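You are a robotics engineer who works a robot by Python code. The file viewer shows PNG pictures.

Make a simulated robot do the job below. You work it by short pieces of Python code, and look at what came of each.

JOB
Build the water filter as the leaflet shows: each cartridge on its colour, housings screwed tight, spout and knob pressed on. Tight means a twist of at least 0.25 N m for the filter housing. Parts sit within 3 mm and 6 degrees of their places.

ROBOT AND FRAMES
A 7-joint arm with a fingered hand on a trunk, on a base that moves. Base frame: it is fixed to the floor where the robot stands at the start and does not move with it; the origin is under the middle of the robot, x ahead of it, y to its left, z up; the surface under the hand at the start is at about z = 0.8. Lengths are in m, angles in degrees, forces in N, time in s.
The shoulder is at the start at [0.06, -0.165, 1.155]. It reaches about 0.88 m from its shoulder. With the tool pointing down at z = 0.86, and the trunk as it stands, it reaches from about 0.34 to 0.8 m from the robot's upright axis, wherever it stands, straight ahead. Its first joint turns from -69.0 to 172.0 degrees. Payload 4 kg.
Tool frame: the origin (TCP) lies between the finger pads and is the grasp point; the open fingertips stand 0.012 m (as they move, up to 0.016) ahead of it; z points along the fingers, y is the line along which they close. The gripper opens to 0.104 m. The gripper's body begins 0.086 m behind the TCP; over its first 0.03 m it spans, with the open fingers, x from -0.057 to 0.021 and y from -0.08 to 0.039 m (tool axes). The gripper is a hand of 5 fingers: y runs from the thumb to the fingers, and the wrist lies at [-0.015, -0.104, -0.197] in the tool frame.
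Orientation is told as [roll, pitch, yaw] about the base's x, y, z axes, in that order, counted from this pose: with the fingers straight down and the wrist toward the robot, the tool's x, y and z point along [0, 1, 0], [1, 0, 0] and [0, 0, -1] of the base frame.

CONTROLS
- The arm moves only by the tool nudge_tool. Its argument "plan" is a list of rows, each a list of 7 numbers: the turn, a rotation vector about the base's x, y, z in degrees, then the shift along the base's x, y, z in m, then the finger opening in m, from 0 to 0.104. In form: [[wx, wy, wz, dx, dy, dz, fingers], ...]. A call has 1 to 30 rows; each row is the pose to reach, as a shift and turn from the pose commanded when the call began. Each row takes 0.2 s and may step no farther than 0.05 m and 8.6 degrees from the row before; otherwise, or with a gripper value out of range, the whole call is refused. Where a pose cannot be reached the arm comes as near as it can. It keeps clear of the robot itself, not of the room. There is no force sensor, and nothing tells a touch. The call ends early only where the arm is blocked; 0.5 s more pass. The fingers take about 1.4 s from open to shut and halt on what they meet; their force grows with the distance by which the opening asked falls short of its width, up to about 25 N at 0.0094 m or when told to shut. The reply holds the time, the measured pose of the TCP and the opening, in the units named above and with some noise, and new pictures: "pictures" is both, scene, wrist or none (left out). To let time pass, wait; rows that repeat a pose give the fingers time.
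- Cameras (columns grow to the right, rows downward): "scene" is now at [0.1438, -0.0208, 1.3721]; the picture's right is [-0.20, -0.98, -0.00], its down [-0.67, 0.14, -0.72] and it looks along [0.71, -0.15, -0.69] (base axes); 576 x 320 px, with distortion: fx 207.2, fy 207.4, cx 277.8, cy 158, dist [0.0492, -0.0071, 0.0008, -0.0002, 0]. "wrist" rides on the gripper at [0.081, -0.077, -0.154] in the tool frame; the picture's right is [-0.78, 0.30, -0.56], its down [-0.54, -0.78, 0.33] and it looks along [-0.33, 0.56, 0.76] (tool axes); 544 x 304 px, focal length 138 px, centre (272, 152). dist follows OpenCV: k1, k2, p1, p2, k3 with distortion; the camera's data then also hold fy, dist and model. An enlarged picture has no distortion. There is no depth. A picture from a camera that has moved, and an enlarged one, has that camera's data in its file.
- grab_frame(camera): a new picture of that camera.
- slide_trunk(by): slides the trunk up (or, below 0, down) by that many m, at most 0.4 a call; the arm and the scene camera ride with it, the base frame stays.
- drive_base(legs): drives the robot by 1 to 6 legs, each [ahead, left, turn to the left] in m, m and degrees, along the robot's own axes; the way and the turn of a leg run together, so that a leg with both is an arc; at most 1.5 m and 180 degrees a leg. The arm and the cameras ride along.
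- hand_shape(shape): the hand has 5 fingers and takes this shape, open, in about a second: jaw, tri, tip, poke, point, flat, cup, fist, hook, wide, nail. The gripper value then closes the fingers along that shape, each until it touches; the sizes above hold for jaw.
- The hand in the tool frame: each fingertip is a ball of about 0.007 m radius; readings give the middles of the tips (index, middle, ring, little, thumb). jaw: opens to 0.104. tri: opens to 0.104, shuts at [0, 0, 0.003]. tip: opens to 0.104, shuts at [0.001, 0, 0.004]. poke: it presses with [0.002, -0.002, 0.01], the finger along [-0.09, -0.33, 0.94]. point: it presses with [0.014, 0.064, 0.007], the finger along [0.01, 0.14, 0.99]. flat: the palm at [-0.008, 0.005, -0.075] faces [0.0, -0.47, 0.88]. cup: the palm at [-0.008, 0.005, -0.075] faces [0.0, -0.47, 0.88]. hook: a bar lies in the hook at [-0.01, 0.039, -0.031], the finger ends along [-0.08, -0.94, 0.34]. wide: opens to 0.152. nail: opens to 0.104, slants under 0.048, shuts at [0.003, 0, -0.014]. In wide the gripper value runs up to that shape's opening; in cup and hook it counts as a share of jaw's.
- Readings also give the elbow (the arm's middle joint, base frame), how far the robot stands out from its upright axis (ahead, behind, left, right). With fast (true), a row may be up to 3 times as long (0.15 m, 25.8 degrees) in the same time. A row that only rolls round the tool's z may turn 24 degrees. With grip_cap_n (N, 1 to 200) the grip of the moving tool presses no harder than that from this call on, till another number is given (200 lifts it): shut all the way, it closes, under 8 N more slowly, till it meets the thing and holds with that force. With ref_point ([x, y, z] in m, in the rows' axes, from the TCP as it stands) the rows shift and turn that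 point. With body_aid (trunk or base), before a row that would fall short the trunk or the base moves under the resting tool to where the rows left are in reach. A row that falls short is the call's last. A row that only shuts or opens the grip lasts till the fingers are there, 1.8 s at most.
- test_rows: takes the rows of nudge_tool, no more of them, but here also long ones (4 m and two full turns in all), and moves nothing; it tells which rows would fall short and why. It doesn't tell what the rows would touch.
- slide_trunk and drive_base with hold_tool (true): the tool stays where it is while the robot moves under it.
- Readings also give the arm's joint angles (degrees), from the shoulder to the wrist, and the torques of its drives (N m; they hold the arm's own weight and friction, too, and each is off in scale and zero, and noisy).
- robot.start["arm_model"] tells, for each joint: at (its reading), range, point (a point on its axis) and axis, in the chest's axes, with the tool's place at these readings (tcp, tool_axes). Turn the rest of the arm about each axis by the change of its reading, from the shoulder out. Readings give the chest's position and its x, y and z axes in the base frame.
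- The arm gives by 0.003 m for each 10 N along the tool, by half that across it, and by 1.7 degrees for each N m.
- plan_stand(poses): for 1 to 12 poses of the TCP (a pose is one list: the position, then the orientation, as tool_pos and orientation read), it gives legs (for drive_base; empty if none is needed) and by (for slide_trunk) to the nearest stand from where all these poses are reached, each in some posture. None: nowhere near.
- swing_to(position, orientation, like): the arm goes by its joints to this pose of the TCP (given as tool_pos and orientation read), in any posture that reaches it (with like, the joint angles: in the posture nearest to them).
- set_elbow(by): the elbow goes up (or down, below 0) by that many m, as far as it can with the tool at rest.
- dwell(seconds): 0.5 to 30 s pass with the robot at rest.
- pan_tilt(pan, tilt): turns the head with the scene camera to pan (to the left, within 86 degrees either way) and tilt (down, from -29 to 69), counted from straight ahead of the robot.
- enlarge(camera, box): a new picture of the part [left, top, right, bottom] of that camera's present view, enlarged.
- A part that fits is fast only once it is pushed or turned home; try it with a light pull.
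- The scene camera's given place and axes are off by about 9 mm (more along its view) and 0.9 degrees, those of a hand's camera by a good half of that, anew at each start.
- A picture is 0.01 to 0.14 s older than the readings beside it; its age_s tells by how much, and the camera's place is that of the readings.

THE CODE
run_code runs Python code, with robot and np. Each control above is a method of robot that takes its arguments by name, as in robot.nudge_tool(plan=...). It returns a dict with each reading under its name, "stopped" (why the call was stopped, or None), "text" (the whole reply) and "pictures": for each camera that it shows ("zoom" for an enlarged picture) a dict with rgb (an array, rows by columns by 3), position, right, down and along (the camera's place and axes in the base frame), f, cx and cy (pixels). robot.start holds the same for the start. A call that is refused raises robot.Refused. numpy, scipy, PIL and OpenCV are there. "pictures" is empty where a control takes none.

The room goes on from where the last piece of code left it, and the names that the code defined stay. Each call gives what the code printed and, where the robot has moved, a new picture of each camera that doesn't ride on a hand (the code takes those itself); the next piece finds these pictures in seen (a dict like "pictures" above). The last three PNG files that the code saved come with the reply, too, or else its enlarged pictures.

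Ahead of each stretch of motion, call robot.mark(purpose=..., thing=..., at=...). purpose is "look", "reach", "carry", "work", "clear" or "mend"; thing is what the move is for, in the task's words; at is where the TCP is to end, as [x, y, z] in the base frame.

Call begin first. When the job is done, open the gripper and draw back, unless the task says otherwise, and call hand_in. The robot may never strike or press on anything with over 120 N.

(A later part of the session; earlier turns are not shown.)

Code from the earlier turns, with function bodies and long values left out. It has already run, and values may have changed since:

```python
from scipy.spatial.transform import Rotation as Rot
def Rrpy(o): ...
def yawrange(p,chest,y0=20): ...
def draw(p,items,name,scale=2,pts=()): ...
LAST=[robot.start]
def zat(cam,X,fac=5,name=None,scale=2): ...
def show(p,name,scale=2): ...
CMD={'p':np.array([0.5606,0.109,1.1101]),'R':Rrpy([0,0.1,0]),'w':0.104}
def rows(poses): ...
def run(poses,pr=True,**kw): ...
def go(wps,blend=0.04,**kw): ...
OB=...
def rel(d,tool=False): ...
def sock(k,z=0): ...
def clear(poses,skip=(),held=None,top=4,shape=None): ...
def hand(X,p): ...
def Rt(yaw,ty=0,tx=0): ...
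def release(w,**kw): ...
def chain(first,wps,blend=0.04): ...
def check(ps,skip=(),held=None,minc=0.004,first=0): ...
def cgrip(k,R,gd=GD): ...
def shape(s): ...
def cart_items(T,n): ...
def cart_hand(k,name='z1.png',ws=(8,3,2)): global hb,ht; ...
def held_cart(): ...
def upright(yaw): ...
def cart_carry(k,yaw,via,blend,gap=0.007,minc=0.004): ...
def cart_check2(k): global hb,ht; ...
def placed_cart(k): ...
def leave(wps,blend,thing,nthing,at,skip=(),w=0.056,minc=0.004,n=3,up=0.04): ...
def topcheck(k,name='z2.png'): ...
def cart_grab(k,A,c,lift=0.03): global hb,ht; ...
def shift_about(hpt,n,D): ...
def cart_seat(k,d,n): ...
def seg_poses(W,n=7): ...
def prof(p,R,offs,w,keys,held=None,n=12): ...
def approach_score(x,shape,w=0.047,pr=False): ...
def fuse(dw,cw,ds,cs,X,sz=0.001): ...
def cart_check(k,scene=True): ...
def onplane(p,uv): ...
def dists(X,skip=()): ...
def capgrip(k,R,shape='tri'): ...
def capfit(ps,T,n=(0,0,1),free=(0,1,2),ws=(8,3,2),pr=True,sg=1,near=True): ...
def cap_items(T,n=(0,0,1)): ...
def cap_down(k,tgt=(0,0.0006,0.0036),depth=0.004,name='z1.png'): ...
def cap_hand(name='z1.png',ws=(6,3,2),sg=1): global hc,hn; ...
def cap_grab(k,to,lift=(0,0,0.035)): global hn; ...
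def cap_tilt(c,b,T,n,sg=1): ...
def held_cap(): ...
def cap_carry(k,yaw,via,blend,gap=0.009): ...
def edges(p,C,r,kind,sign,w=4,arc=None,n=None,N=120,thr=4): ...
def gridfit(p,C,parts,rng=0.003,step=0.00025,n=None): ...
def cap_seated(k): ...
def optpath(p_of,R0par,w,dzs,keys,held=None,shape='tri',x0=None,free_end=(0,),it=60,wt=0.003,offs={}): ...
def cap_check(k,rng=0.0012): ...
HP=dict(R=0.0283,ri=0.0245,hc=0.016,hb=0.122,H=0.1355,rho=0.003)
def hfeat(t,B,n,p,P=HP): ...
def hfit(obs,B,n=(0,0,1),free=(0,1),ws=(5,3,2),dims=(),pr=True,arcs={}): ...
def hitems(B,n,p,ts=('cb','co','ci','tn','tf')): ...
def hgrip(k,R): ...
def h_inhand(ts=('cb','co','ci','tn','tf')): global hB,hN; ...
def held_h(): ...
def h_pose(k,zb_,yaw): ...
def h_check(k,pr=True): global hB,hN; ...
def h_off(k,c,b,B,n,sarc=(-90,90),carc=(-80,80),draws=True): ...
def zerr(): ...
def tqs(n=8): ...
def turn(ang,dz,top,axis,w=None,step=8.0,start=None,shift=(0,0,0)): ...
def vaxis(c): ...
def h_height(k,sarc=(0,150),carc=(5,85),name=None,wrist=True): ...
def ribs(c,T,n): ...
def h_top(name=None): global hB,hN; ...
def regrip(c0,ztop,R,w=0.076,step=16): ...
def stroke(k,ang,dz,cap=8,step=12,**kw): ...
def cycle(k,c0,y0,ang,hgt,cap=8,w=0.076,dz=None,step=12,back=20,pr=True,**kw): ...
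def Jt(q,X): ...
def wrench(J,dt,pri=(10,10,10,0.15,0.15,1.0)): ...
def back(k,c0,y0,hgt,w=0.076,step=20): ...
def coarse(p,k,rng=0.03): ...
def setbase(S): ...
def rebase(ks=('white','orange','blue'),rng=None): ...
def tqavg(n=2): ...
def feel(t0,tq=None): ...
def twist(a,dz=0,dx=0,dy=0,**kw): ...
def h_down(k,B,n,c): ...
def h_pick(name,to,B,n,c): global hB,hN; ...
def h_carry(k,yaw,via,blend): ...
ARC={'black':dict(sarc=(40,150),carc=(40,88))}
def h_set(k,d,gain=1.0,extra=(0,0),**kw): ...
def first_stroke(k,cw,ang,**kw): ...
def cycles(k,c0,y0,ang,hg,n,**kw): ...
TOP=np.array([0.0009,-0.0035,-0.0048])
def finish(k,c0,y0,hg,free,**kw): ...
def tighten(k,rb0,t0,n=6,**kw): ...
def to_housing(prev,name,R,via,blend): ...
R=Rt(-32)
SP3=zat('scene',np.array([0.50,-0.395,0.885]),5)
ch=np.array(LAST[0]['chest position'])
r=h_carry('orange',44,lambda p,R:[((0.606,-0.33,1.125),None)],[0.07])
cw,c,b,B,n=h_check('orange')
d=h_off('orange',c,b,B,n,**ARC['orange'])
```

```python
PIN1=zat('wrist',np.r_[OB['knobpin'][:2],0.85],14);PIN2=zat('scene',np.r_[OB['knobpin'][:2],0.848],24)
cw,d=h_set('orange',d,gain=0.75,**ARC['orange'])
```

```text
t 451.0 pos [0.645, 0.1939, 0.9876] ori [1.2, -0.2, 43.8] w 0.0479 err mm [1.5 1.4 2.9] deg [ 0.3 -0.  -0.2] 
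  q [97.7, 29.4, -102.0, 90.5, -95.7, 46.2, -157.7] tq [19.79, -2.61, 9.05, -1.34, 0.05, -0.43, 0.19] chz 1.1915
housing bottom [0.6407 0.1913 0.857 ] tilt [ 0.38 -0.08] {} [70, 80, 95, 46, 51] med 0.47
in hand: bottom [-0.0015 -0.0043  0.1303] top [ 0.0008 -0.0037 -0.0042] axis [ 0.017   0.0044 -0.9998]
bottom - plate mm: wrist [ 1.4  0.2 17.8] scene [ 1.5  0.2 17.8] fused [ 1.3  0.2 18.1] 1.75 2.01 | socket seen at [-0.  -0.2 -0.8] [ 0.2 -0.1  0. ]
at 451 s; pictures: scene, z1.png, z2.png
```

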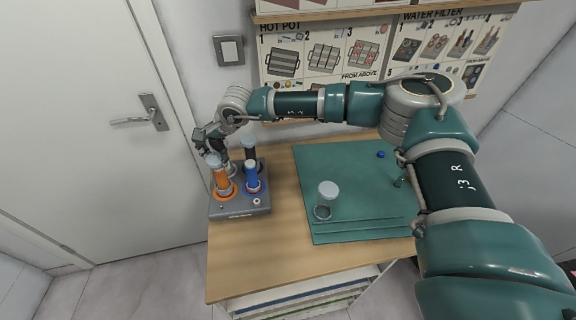

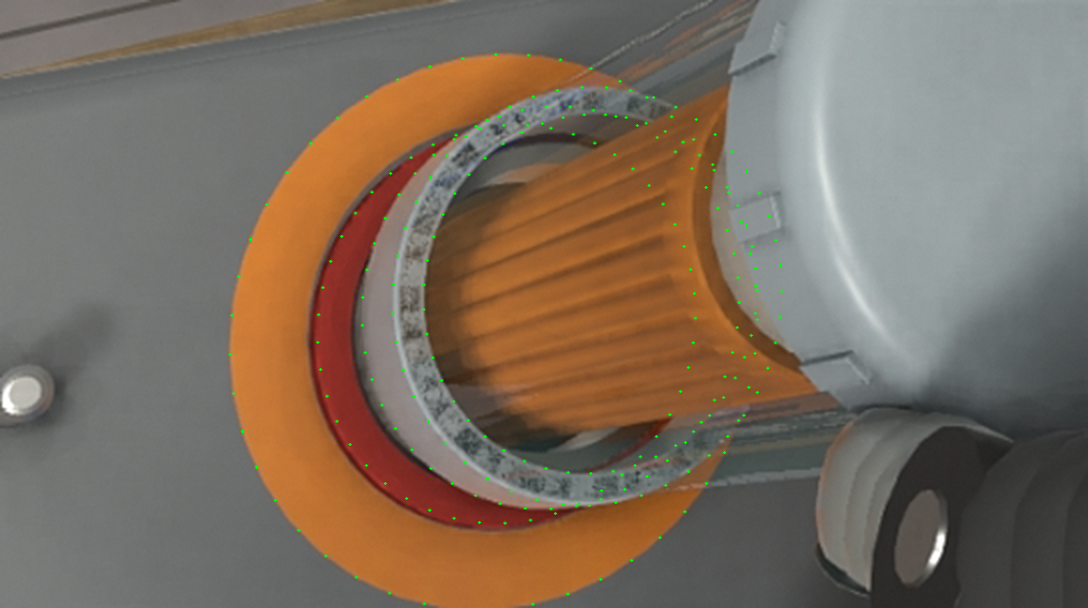

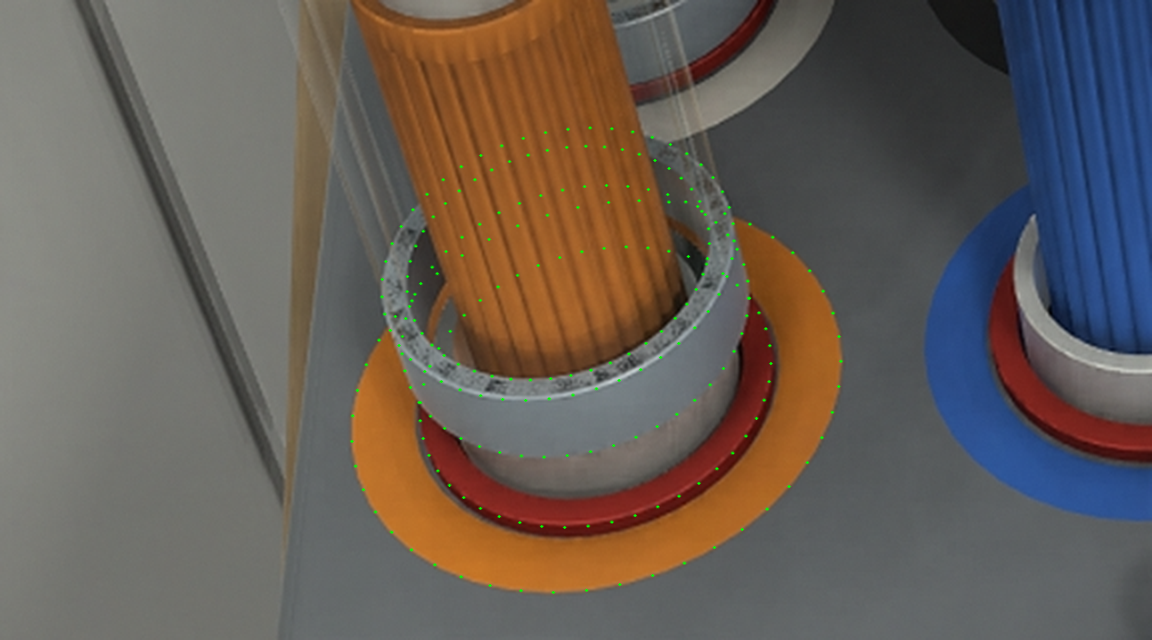

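```python
robot.mark(purpose='mend',thing='filter housing',at=list(map(float,rel([-0.0013,-0.0002,0]))))
r=go([(rel([-0.0005,0,0.0045]),None,None,0.003),(rel([-0.0014,-0.0002,0.0045]),None,None,0.002),(rel([-0.0014,-0.0002,0.0]),None,None,0.003)],0.0005)
if zerr()<0.0018 and r['joint torques'][0]>20.8:
    robot.mark(purpose='carry',thing='filter housing',at=list(map(float,rel([0,0,-0.0035]))));r=go([(rel([0,0,-0.0035]),None,None,0.004)])
cw,c,b,B,n=h_check('orange');d=h_off('orange',c,b,B,n,**ARC['orange'])
```

```text
t 452.0 pos [0.6432, 0.1937, 0.9855] ori [1.2, -0.1, 43.8] w 0.0479 err mm [1.1 1.4 0.8] deg [ 0.2  0.1 -0.2] 
  q [97.7, 29.5, -102.1, 91.2, -96.1, 46.2, -157.1] tq [21.9, -1.92, 10.38, -0.75, -0.21, -0.83, 0.26] chz 1.1914
t 452.5 pos [0.6445, 0.1946, 0.9835] ori [1.2, -0.1, 43.8] w 0.0472 err mm [2.4 2.3 2.3] deg [ 0.2  0.1 -0.2] 
  q [97.4, 29.5, -102.2, 91.0, -96.4, 45.9, -157.1] tq [20.97, -1.76, 9.38, -0.7, -0.05, -0.82, 0.24] chz 1.1915
housing bottom [0.64   0.1914 0.8521] tilt [0.01 0.16] {} [71, 89, 96, 53, 50] med 0.31
in hand: bottom [-0.002  -0.0037  0.1307] top [ 0.0009 -0.0034 -0.0038] axis [ 0.0216  0.0022 -0.9998]
bottom - plate mm: wrist [-0.   0.1 13.2] scene [ 0.1 -0.  13.2] fused [-0.   0.  13.3] 1.85 1.91 | socket seen at [ 0.7  0.2 -1.2] [ 0.2 -0.1  0. ]
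at 453 s; pictures: scene, z1.png, z2.png
```

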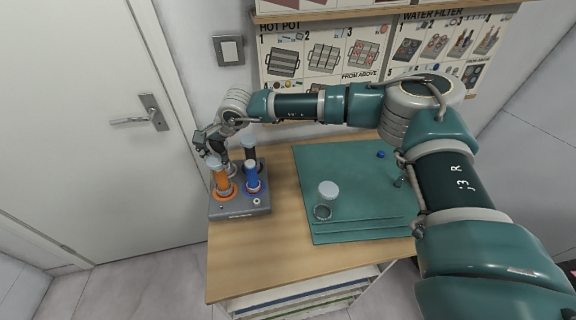

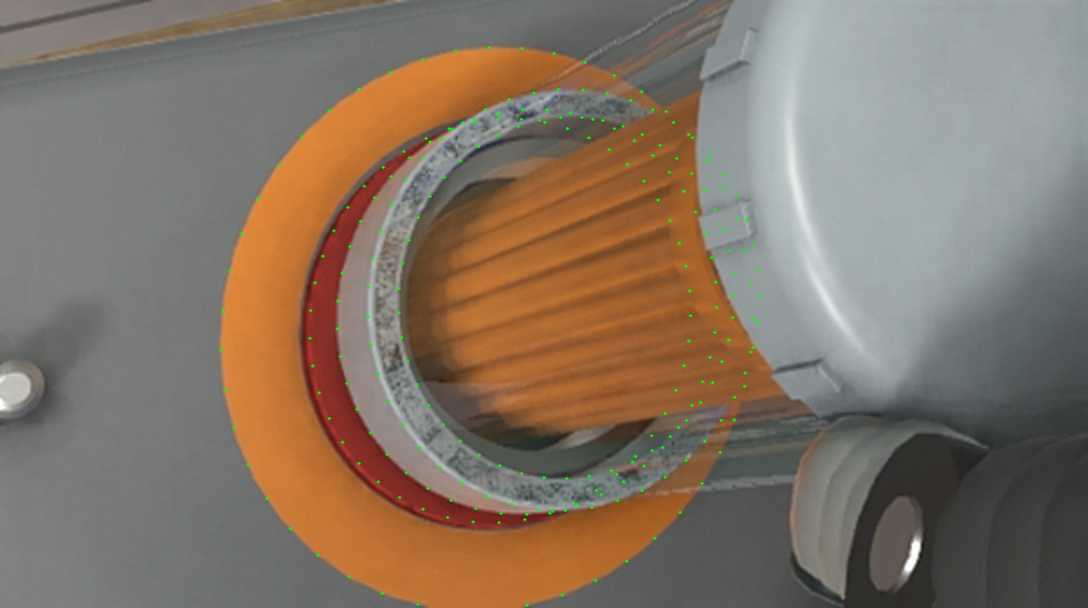

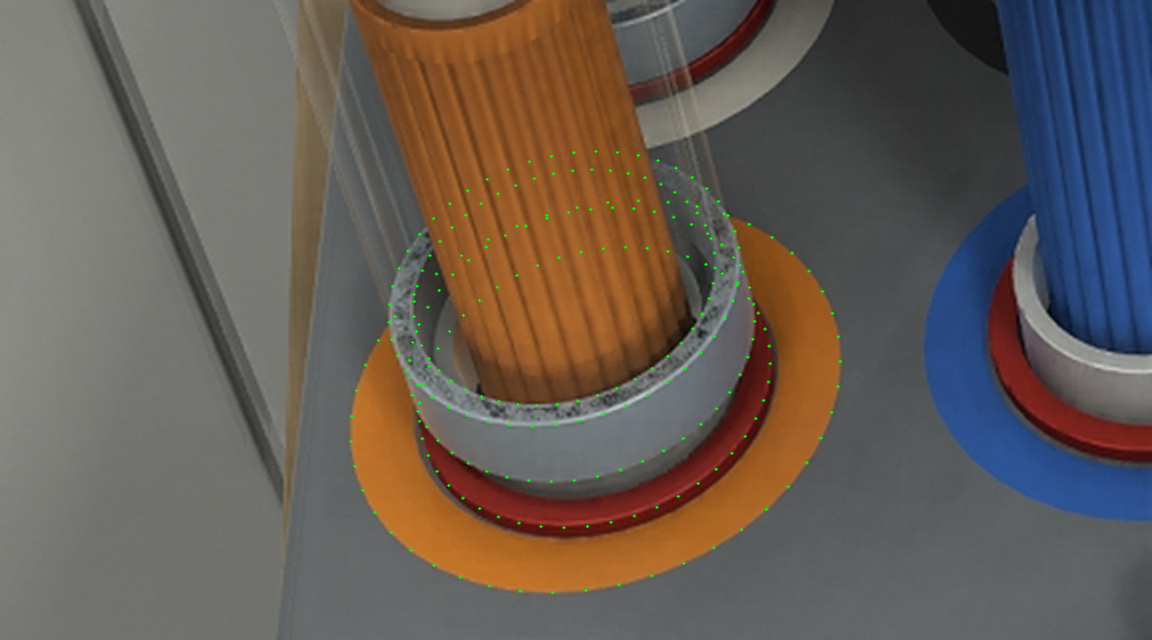

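```python
c0,H=first_stroke('orange',cw,160,**ARC['orange'])
```

```text
axis commanded - socket [-0.3 -0.8]
15 rows: every row is in reach | [('h_white', (0.0217, 3)), ('c_white', (0.0362, 3)), ('c_blue', (0.038, 10)), ('h_black', (0.0578, 3))]
t 455.9 pos [0.6381, 0.1902, 0.982] ori [1.6, 0.1, -116.2] w 0.0478 err mm [1.1 2.4 1.9] deg [-0.  -0.4 -0.2] 
  q [98.1, -11.5, -115.1, 37.9, -77.3, 115.1, -19.7] tq [22.87, -0.06, 5.59, -3.09, -0.06, 0.19, 0.31] chz 1.1856
top [ 0.0011 -0.0034 -0.0035] ribs 11.4 10.8 height [np.float64(11.9), array([ 0.2, -0.1]), np.float64(12.1)]
at 456 s; pictures: scene, z1.png, z2.png
```

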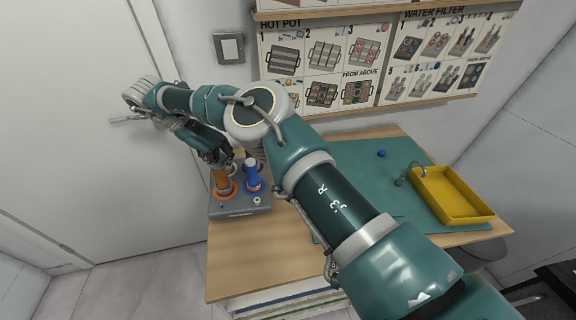

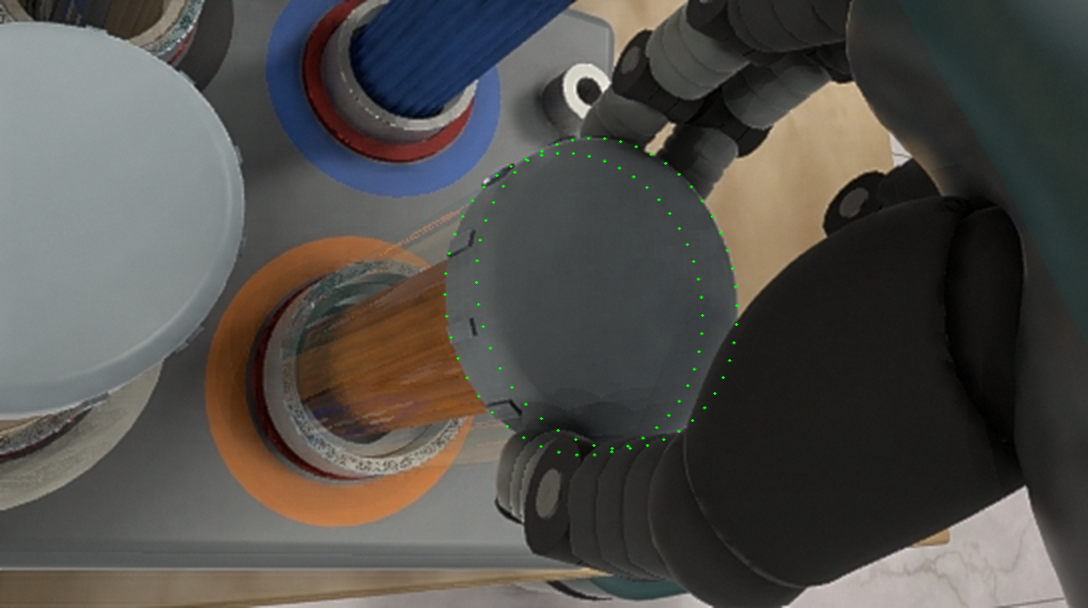

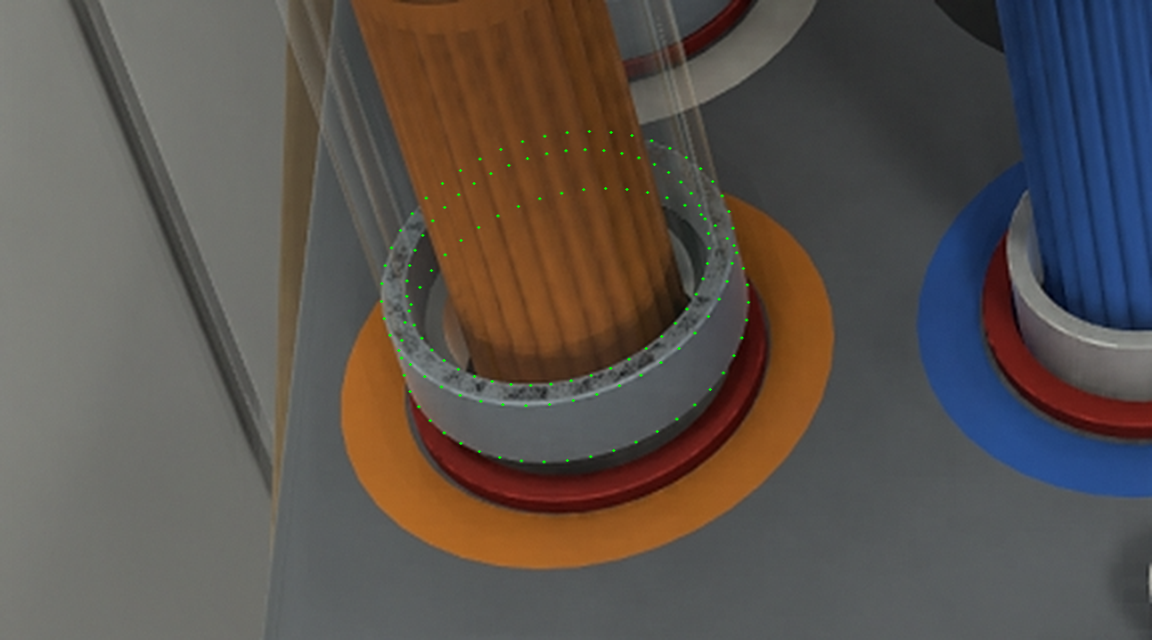

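```python
TOP=np.array([0.0009,-0.0023,-0.0048])
c0=np.r_[sock('orange')[:2]+[-0.0002,-0.0006],0]
print([clear([(sock('orange',0.9785)-Rt(y)@TOP,Rt(y),0.07)],skip=('c_orange',),top=1) for y in (15,0,-15)])
hg=cycles('orange',c0,50,163,0.0119,2,cap=9,w=0.07,**ARC['orange'])
```

```text
[[('h_white', (0.0114, 0))], [('h_white', (0.0106, 0))], [('h_white', (0.0107, 0))]]
t 464.1 err [0.9 2.6 0.1] [-0.3 -0.3 -0.2] q [96.6, -11.3, -111.8, 37.8, -81.9, 116.1, -22.7] tq [23.23, -1.08, 5.76, -1.85, 0.06, 0.65, 0.19] 
   tips [[0.0083, 0.0306, 0.0037], [-0.009, 0.0299, 0.0043]] [-0.0014, -0.0356, 0.0024] top [ 0.0006 -0.0025 -0.003 ] ribs 29.3 0.51 height [10.6, [0.2, -0.1], 10.5]
   height now 10.46 slip 4.5
t 471.8 err [1.2 2.9 2. ] [ 0.  -0.1 -0.3] q [96.5, -11.2, -112.0, 37.9, -81.6, 115.8, -22.7] tq [23.1, 0.63, 4.74, -2.61, -0.62, 0.86, 0.4] 
   tips [[0.0083, 0.0306, 0.0037], [-0.009, 0.0299, 0.0043]] [-0.0011, -0.0356, 0.0033] top [ 0.001  -0.0024 -0.0027] ribs 19.0 0.42 height [9.2, [0.3, -0.0], 9.3]
   height now 9.12 slip 2.7
at 472 s; pictures: scene, z1.png, z2.png
```

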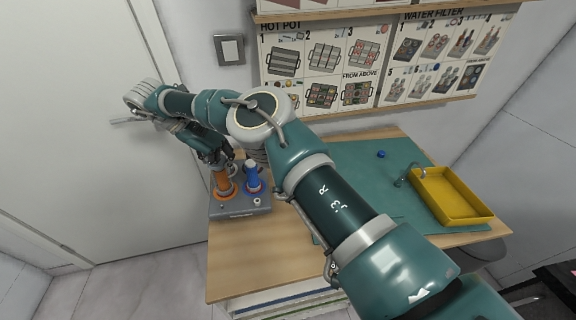

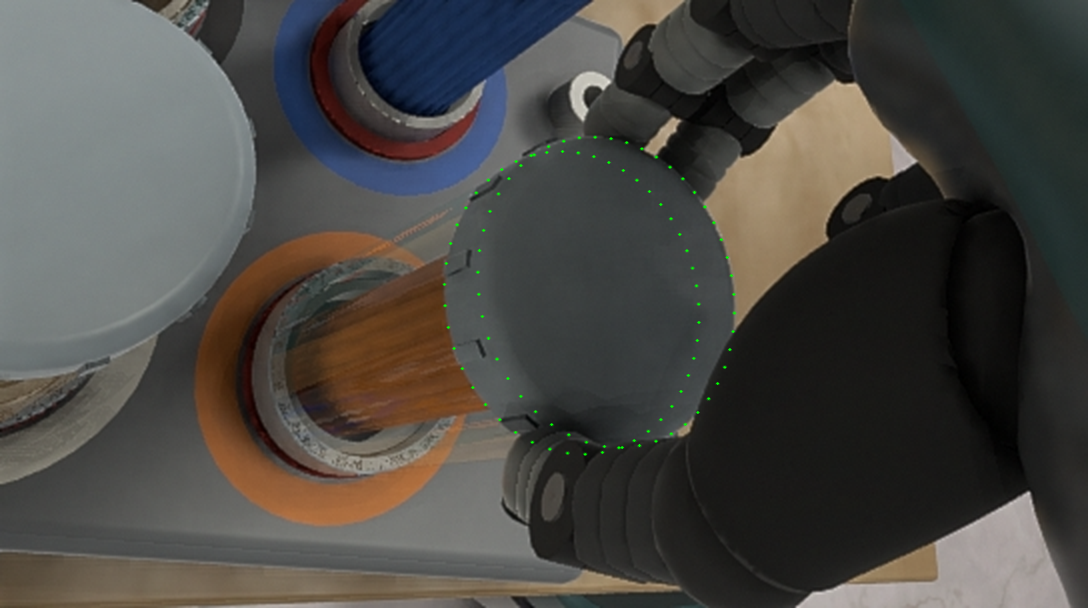

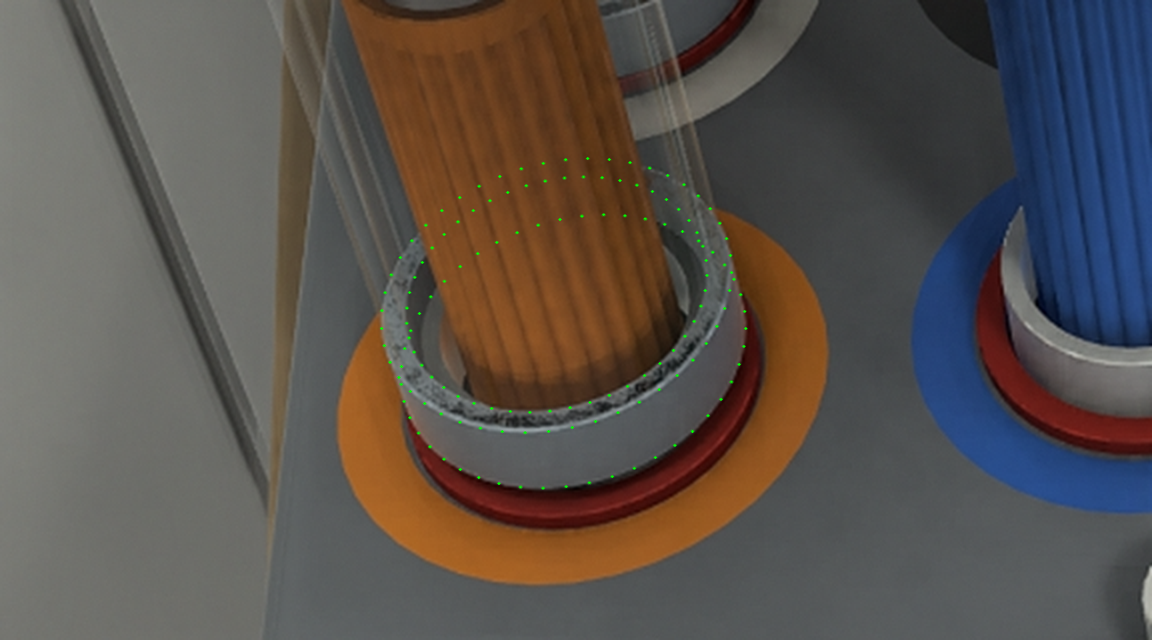

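```python
TOP=np.array([0.0009,-0.0023,-0.0055])
hg=cycles('orange',c0,50,163,hg,3,cap=9,w=0.07,**ARC['orange'])
```

```text
t 479.4 err [1.7 2.3 0.7] [-0.1 -0.3 -0.1] q [96.1, -11.2, -111.8, 37.9, -82.0, 115.7, -22.6] tq [22.68, -0.83, 4.62, -3.26, -0.5, 0.81, 0.3] 
   tips [[0.0083, 0.0306, 0.0037], [-0.009, 0.0299, 0.0043]] [-0.0011, -0.0356, 0.0033] top [ 0.0013 -0.002  -0.0034] ribs 7.1 0.32 height [7.6, [-0.1, -0.1], 8.1]
   height now 7.74 slip 1.3
t 487.2 err [1.2 1.3 1.6] [-0.2 -0.4 -0.3] q [95.2, -10.7, -109.8, 38.5, -84.2, 116.0, -21.9] tq [22.34, -1.71, 5.26, -1.97, 0.07, 0.58, 0.15] 
   tips [[0.0093, 0.0286, 0.0037], [-0.0092, 0.0282, 0.0044]] [0.0003, -0.0363, 0.0025] top [ 0.0009 -0.0028 -0.0033] ribs 28.0 0.47 height [6.3, [-0.1, -0.2], 6.7]
   height now 6.38 slip 3.9
t 495.4 err [3.3 2.2 1.2] [ 0.1 -0.2 -0.1] q [95.3, -11.0, -110.6, 37.9, -83.7, 115.7, -22.5] tq [22.84, -0.66, 4.08, -1.96, -0.39, 0.13, 0.29] 
   tips [[0.009, 0.0296, 0.0042], [-0.0086, 0.029, 0.0036]] [0.0003, -0.0363, 0.0025] top [ 0.0005 -0.0026 -0.0032] ribs 17.9 0.4 height [5.0, [-0.2, -0.1], 5.4]
   height now 5.06 slip 2.9
at 495 s; pictures: scene, z1.png, z2.png
```

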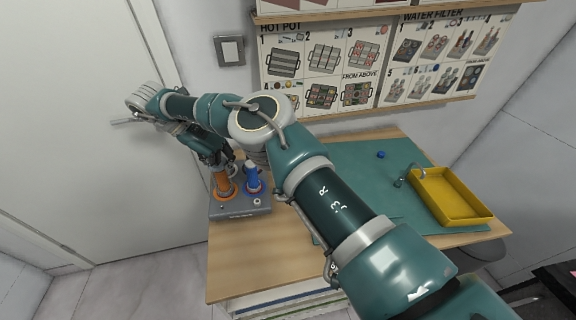

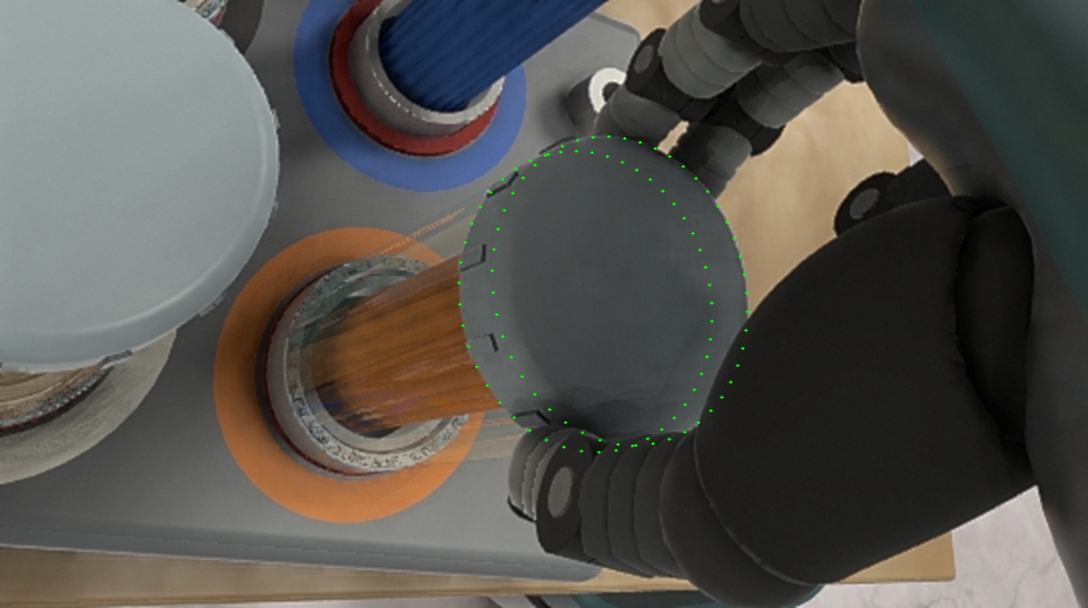

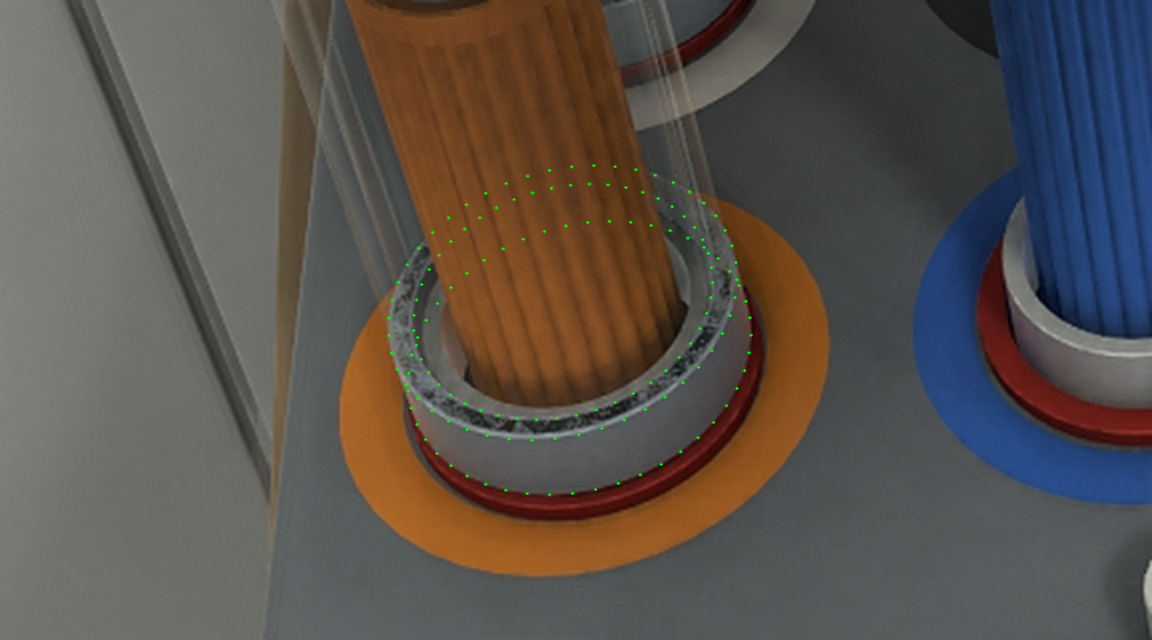

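```python
def finish(k,c0,y0,hg,free,w=0.07,**kw):
    robot.mark(purpose='work',thing='filter housing',at=list(map(float,sock(k,0.974))))
    for st in (20,14,8):
        try: run(back(k,c0,y0,hg,w=w,step=st),pr=False);break
        except robot.Refused as e: print('refused',st)
    rb0=h_top()[1][0]
    r=run([(CMD['p'],CMD['R'],0.0)]+turn(-free,-0.003*free/360-0.0008,TOP,-CMD['R'][:,2],w=0.0,step=12),grip_cap_n=18)
    t,rb=h_top('z1.png');print(r['fingertips'][4],t,rb0,rb,h_height(k,name='z2.png',**kw));return rb[0],(rb[0]-rb0+15)%30-15
def tighten(k,rb0,t0,n=6,**kw):
    M=0;lag=0
    for i in range(n):
        a=12 if (M<0.14 and lag<3) else 7;twist(a,-0.0005);F,M=feel(t0);t,rb=h_top('z1.png');lag=(rb[0]-rb0+6)%30-6;print('   step',a,'top',t,'lag',round(lag,1))
        ye=np.degrees(Rot.from_matrix(Rrpy(LAST[0]['orientation'])@CMD['R'].T).as_rotvec())[2]
        if (M>0.52 and ye>0.4) or M>0.75 or np.hypot(F[0],F[1])>8 or lag>19 or LAST[0]['fingertips'][4][0]<-0.008: break
        if lag<2 and M<0.1: t0=0.5*t0+0.5*np.array(LAST[0]['joint torques'])
    print(h_height(k,name='z2.png',**kw));return t0
rb0,lag=finish('orange',c0,50,hg,108,**ARC['orange']);t0=np.array(LAST[0]['joint torques'])
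if abs(lag)<4 and LAST[0]['fingertips'][4][0]>-0.002: t0=tighten('orange',rb0,t0,**ARC['orange'])
```

```text
t 503.2 pos [0.6405, 0.1904, 0.9731] ori [0.0, -0.1, -58.3] w 0.0458 err mm [0.8 2.2 0.6] deg [ 0.2 -0.1 -0.3] 
  q [99.0, 4.4, -106.7, 75.8, -106.5, 99.9, -52.2] tq [21.29, 0.32, 7.7, -2.07, -0.46, 0.62, 0.25] chz 1.1916
[0.0002, -0.0345, 0.0039] [ 0.0013 -0.0024 -0.0055] 4.1 (np.float64(4.7), np.float64(0.51)) [np.float64(4.1), array([ 0. , -0.2]), np.float64(4.5)]
  force tool [-3.   0.4  1.4] twist cw 0.1 +- 0.11 | yaw err 0.0 pos err [0.6 1.8 1. ] tips [[0.0087, 0.0296, 0.0038], [-0.0097, 0.0295, 0.0043]] [-0.0004, -0.0348, 0.0026] tq [20.71, -0.7, 6.12, -1.41, -0.05, 1.18, 0.25]
   step 12 top [ 0.0016 -0.0026 -0.0059] lag 0.4
  force tool [-1.2  0.4  2.1] twist cw 0.11 +- 0.11 | yaw err 0.1 pos err [1.1 1.9 1.2] tips [[0.0087, 0.0296, 0.0038], [-0.0097, 0.0295, 0.0043]] [-0.0007, -0.0344, 0.0034] tq [20.02, -0.85, 5.85, -1.95, 0.1, 1.05, 0.27]
   step 12 top [ 0.0008 -0.0025 -0.0054] lag 2.0
  force tool [-2.5 -0.7  3. ] twist cw 0.32 +- 0.11 | yaw err 0.4 pos err [1.8 2.  1.7] tips [[0.0087, 0.0296, 0.0038], [-0.0097, 0.0295, 0.0043]] [-0.0022, -0.0346, 0.0031] tq [19.9, -1.59, 5.59, -1.16, 0.51, 0.95, 0.41]
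   step 12 top [ 0.0002 -0.0025 -0.0055] lag 5.1
  force tool [-2.2  0.4  1.7] twist cw 0.62 +- 0.11 | yaw err 0.9 pos err [2.3 1.7 2.1] tips [[0.0087, 0.0296, 0.0038], [-0.0081, 0.0289, 0.0038]] [-0.0046, -0.0355, 0.0024] tq [20.85, -0.39, 5.48, -1.59, 0.35, 1.21, 0.69]
   step 7 top [-0.0003 -0.0026 -0.0056] lag 6.8
[np.float64(3.9), array([-0.1, -0. ]), np.float64(4.1)]
at 507 s; pictures: scene, z1.png, z2.png
```

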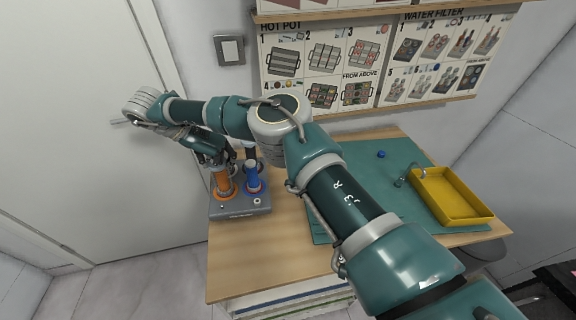

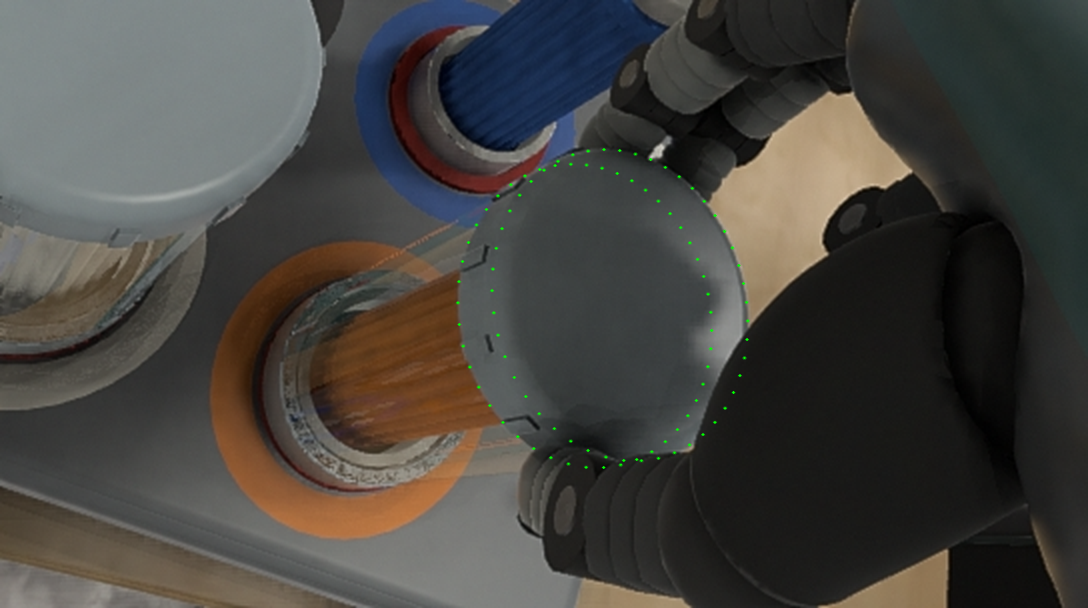

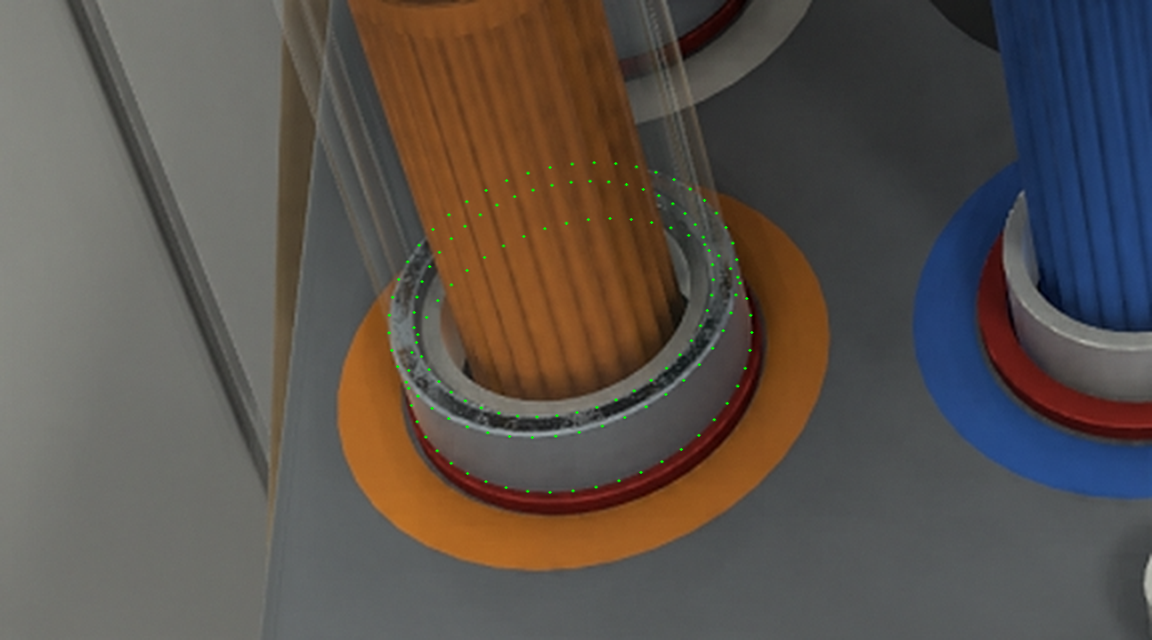

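```python
R=Rt(-40)
B,n,c=to_housing('orange','H4',R,[],[])
print(h_height('orange',name='z2.png',wrist=False,**ARC['orange']))
```

```text
15 rows: every row is in reach | [('H4', (0.0127, 12)), ('h_orange', (0.0138, 0)), ('c_orange', (0.0352, 0)), ('c_blue', (0.0367, 1))]
t 512.7 pos [0.4896, -0.0974, 0.9681] ori [0.3, 0.1, -40.2] w 0.0779 err mm [2.1 2.2 0.4] deg [ 0.3 -0.1 -0.2] 
  q [116.7, 65.6, -125.9, 133.0, -125.7, 85.7, -69.4] tq [12.86, -6.8, 7.84, -0.4, -0.59, 0.29, 0.23] chz 1.1924
[[0.0091, 0.0466, 0.0046], [-0.0092, 0.0457, 0.0034], [-0.0246, -0.0068, -0.0545], [-0.0365, -0.009, -0.0619], [-0.0014, -0.0466, 0.003]]
socket white shift mm [0.2 0.  0. ] {'do': 97} med 0.07
socket black shift mm [-0.  -0.1  0. ] {'do': 122} med 0.06
socket orange shift mm [ 0.2 -0.1  0. ] {'do': 159} med 0.09
socket blue shift mm [ 0.  -0.1  0. ] {'do': 170} med 0.12
base moved in all by [4.8 8.7] mm -2.08 deg; residual 0.0001
housing bottom [ 0.4862 -0.0963  0.8113] tilt [0. 0.] {} [32, 122, 143, 60, 71] med 0.29
[-0.001  -0.0031  0.0233] [-0.0019 -0.0027  0.1578]
[np.float64(4.0), array([-0.1, -0.1])]
at 513 s; pictures: scene, z1.png, z2.png
```

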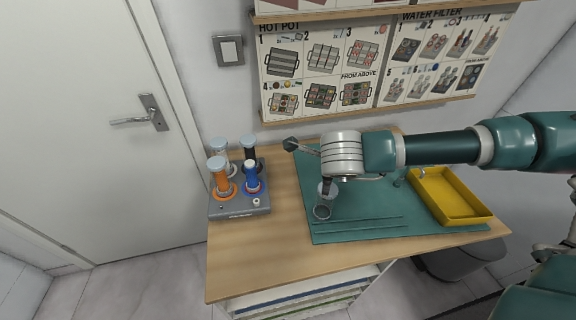

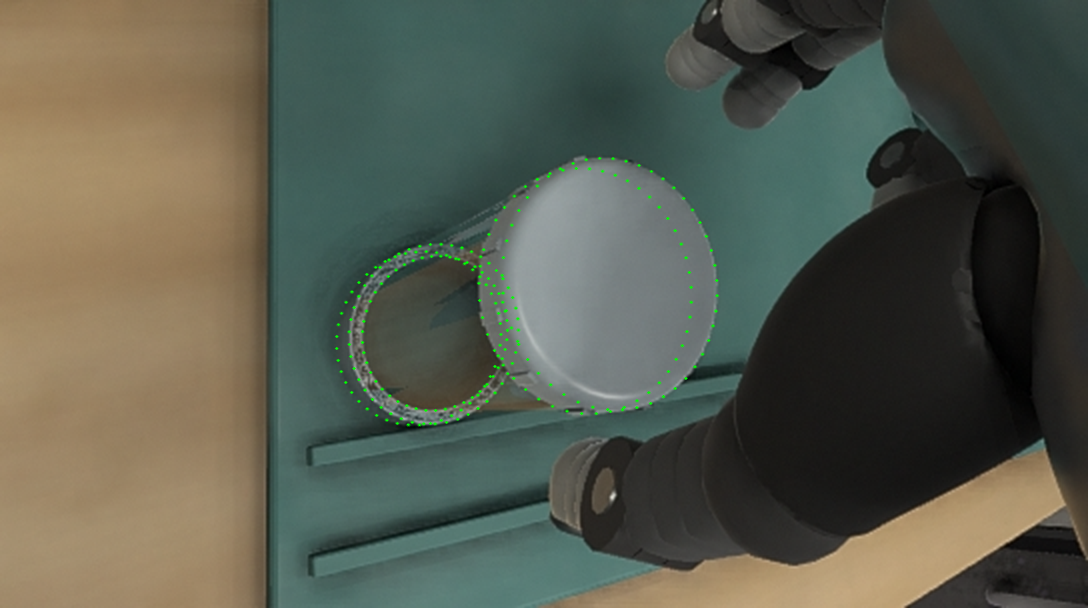

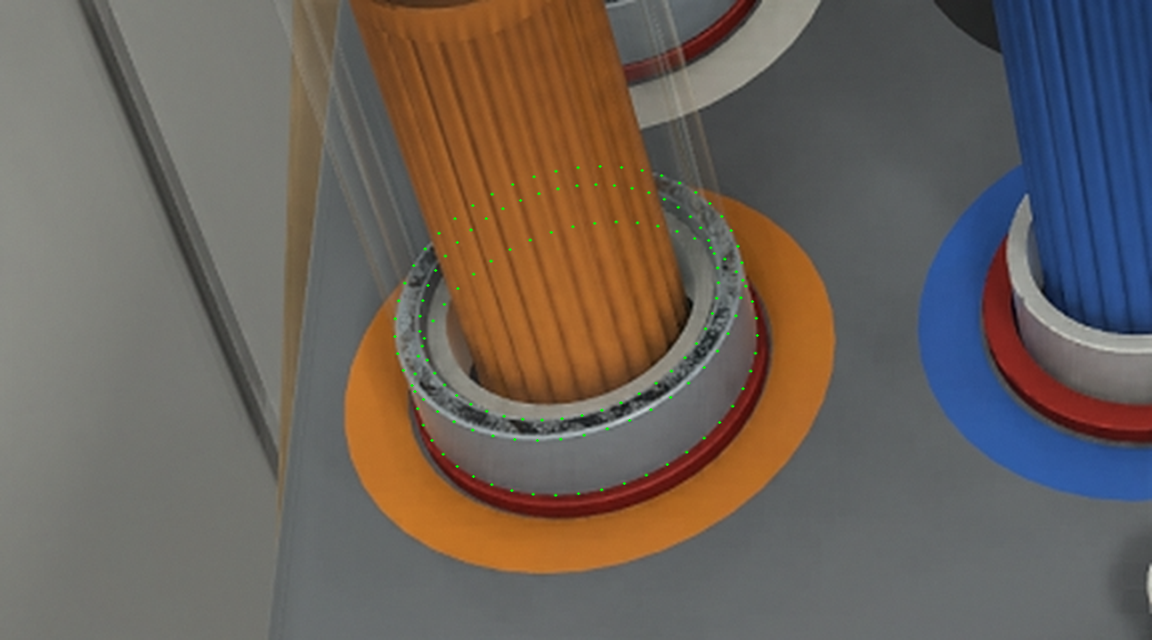

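```python
out=h_pick('H4','blue',B,n,c)
ch=np.array(LAST[0]['chest position']);print(yawrange(sock('blue',0.975),ch,-10),yawrange(sock('blue',1.1),ch,-10))
for y in range(45,-166,-15):
    Ry=Rt(y);print(y,clear([(sock('blue',0.9785)-Ry@TOP,Ry,0.07)],skip=('c_blue',),top=1))
print(robot.test_rows(plan=rows([(rel([0,0,0.14]),CMD['R'],0),(sock('blue',1.12),Rt(42),0)]+[(sock('blue',0.9785)-Rt(y)@TOP,Rt(y),0) for y in range(46,-185,-10)]))['text'])
```

```text
t 514.1 pos [0.4886, -0.0994, 0.9395] ori [0.3, 0.0, -40.2] w 0.0779 err mm [ 1.7  1.5 -0.9] deg [ 0.2 -0.2 -0.2] 
  q [108.1, 66.3, -122.7, 132.4, -131.4, 85.2, -67.9] tq [13.47, -4.87, 7.56, 0.64, -0.65, 0.27, 0.29] chz 1.1964
housing bottom [ 0.4863 -0.0967  0.8099] tilt [0. 0.] {} [31, 128, 148, 62, 57] med 0.28
top in hand [ 0.001  -0.0031 -0.003 ]
t 516.9 pos [0.488, -0.0993, 0.9806] ori [0.3, 0.1, -40.2] w 0.0469 err mm [1.1 1.6 0.2] deg [ 0.3 -0.1 -0.2] 
  q [112.6, 67.7, -119.0, 133.4, -125.1, 88.6, -72.1] tq [13.21, -6.3, 7.78, -0.87, -0.64, 0.07, 0.21] chz 1.1964
[[0.0089, 0.0291, 0.0036], [-0.0082, 0.0281, 0.0039], [-0.0255, -0.0061, -0.0641], [-0.0351, -0.0075, -0.07], [0.0006, -0.0361, 0.0026]]
housing bottom [ 0.4862 -0.0947  0.8514] tilt [ 0.05 -0.77] {} [71, 96, 104, 54, 53] med 0.26
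in hand: bottom [ 0.0017 -0.0042  0.1304] top [ 0.0013 -0.0035 -0.0041] axis [-0.0028  0.0052 -1.    ]
housing bottom [ 0.4851 -0.0961  0.8514] tilt [ 0.08 -0.69] {} [71, 153, 151, 54] med 0.19
[-300, 45] [-135, 45]
45 [('h_orange', (0.0216, 0))]
30 [('h_black', (0.0171, 0))]
15 [('h_black', (0.0112, 0))]
0 [('h_black', (0.0104, 0))]
-15 [('h_black', (0.0104, 0))]
-30 [('h_black', (0.0122, 0))]
-45 [('h_black', (0.0188, 0))]
-60 [('h_orange', (0.0281, 0))]
-75 [('h_orange', (0.02, 0))]
-90 [('h_orange', (0.0156, 0))]
-105 [('h_orange', (0.0157, 0))]
-120 [('h_orange', (0.0204, 0))]
-135 [('h_orange', (0.0287, 0))]
-150 [('h_black', (0.0256, 0))]
-165 [('h_black', (0.0175, 0))]
every row is in reach
fingertips at the last pose, as now bent (base frame): [[0.597, 0.091, 0.969], [0.599, 0.109, 0.969], [0.634, 0.123, 1.037], [0.636, 0.134, 1.043], [0.662, 0.096, 0.97]]
at 517 s; pictures: scene, z1.png, z2.png
```

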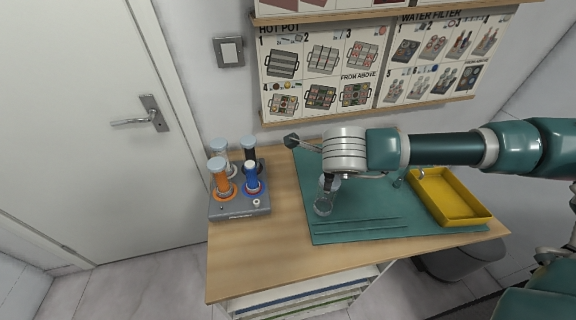

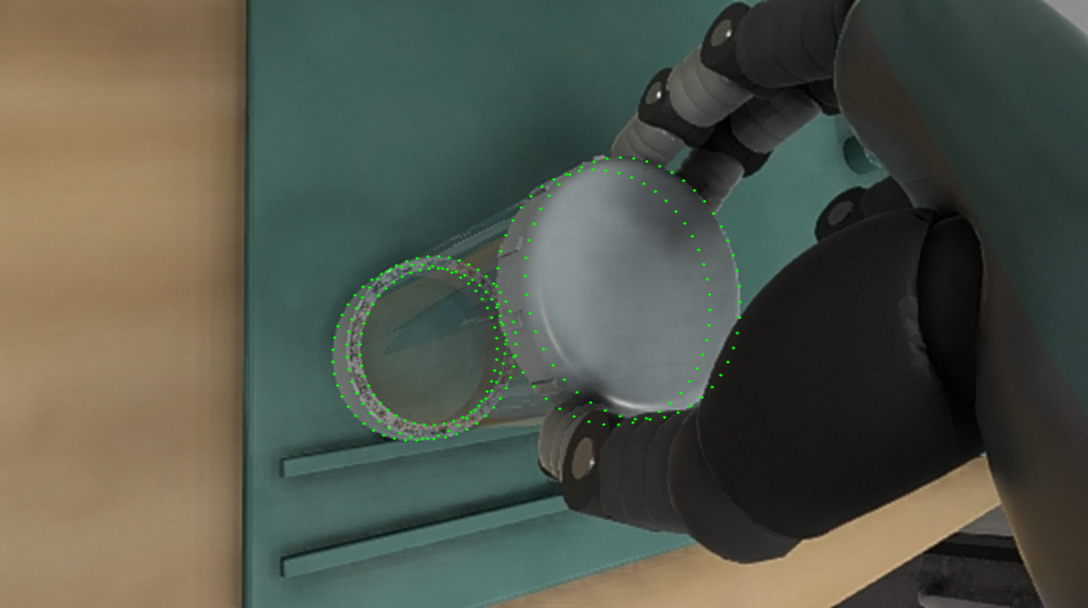

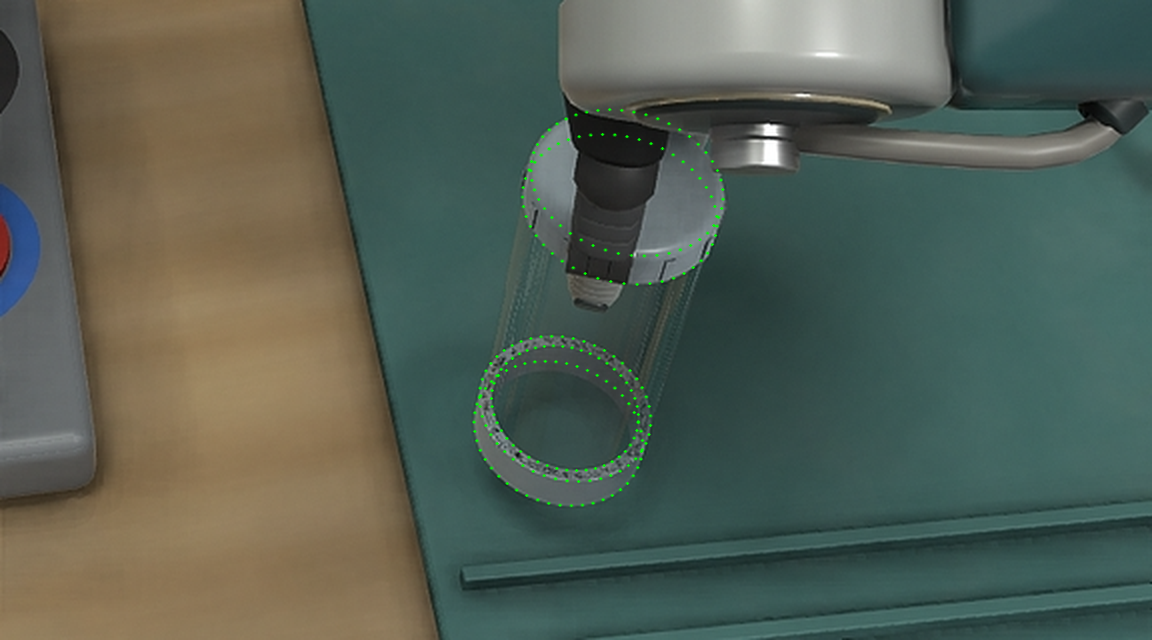

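```python
r=h_carry('blue',42,lambda p,R:[((0.497,-0.085,1.125),None)],[0.06]);print(r['fingertips'],r["joints allow a turn about the tool's z of"])
cw,c,b,B,n=h_check('blue');d=h_off('blue',c,b,B,n,**ARC['blue'])
```

```text
to own cartridge [('c_blue', (0.006, 21))]
22 rows: every row is in reach | [('base', (0.025, 21)), ('spoutsock', (0.0306, 21)), ('h_black', (0.0308, 21)), ('h_orange', (0.0331, 21))]
t 521.8 pos [0.6335, 0.0979, 0.9945] ori [0.3, -0.4, 41.8] w 0.0469 err mm [ 2.4  0.9 -1. ] deg [ 0.4  0.2 -0.2] 
  q [99.9, 43.5, -103.2, 98.4, -93.7, 46.4, -163.6] tq [20.48, -2.12, 9.93, -1.06, -0.11, -0.82, 0.27] chz 1.1917
[[0.0089, 0.0291, 0.0036], [-0.0082, 0.0281, 0.0039], [-0.0246, -0.0037, -0.066], [-0.0375, -0.0063, -0.0701], [0.0002, -0.0379, 0.0044]] [350.0, 0.0]
housing bottom [0.629  0.0947 0.8651] tilt [-0.35  0.01] {} [49, 97, 106, 51, 51] med 0.38
in hand: bottom [ 0.0005 -0.0043  0.1298] top [ 0.0014 -0.0044 -0.0047] axis [ 0.0068 -0.0011 -1.    ]
bottom - plate mm: wrist [ 0.6 -0.2 26.7] scene [-0.  -0.2 26.7] fused [ 1.  -0.3 25.5] 1.76 2.06 | socket seen at [ 1.1 -1.2 -1.6] [-0.1 -0.1  0. ]
at 522 s; pictures: scene, z1.png, z2.png
```

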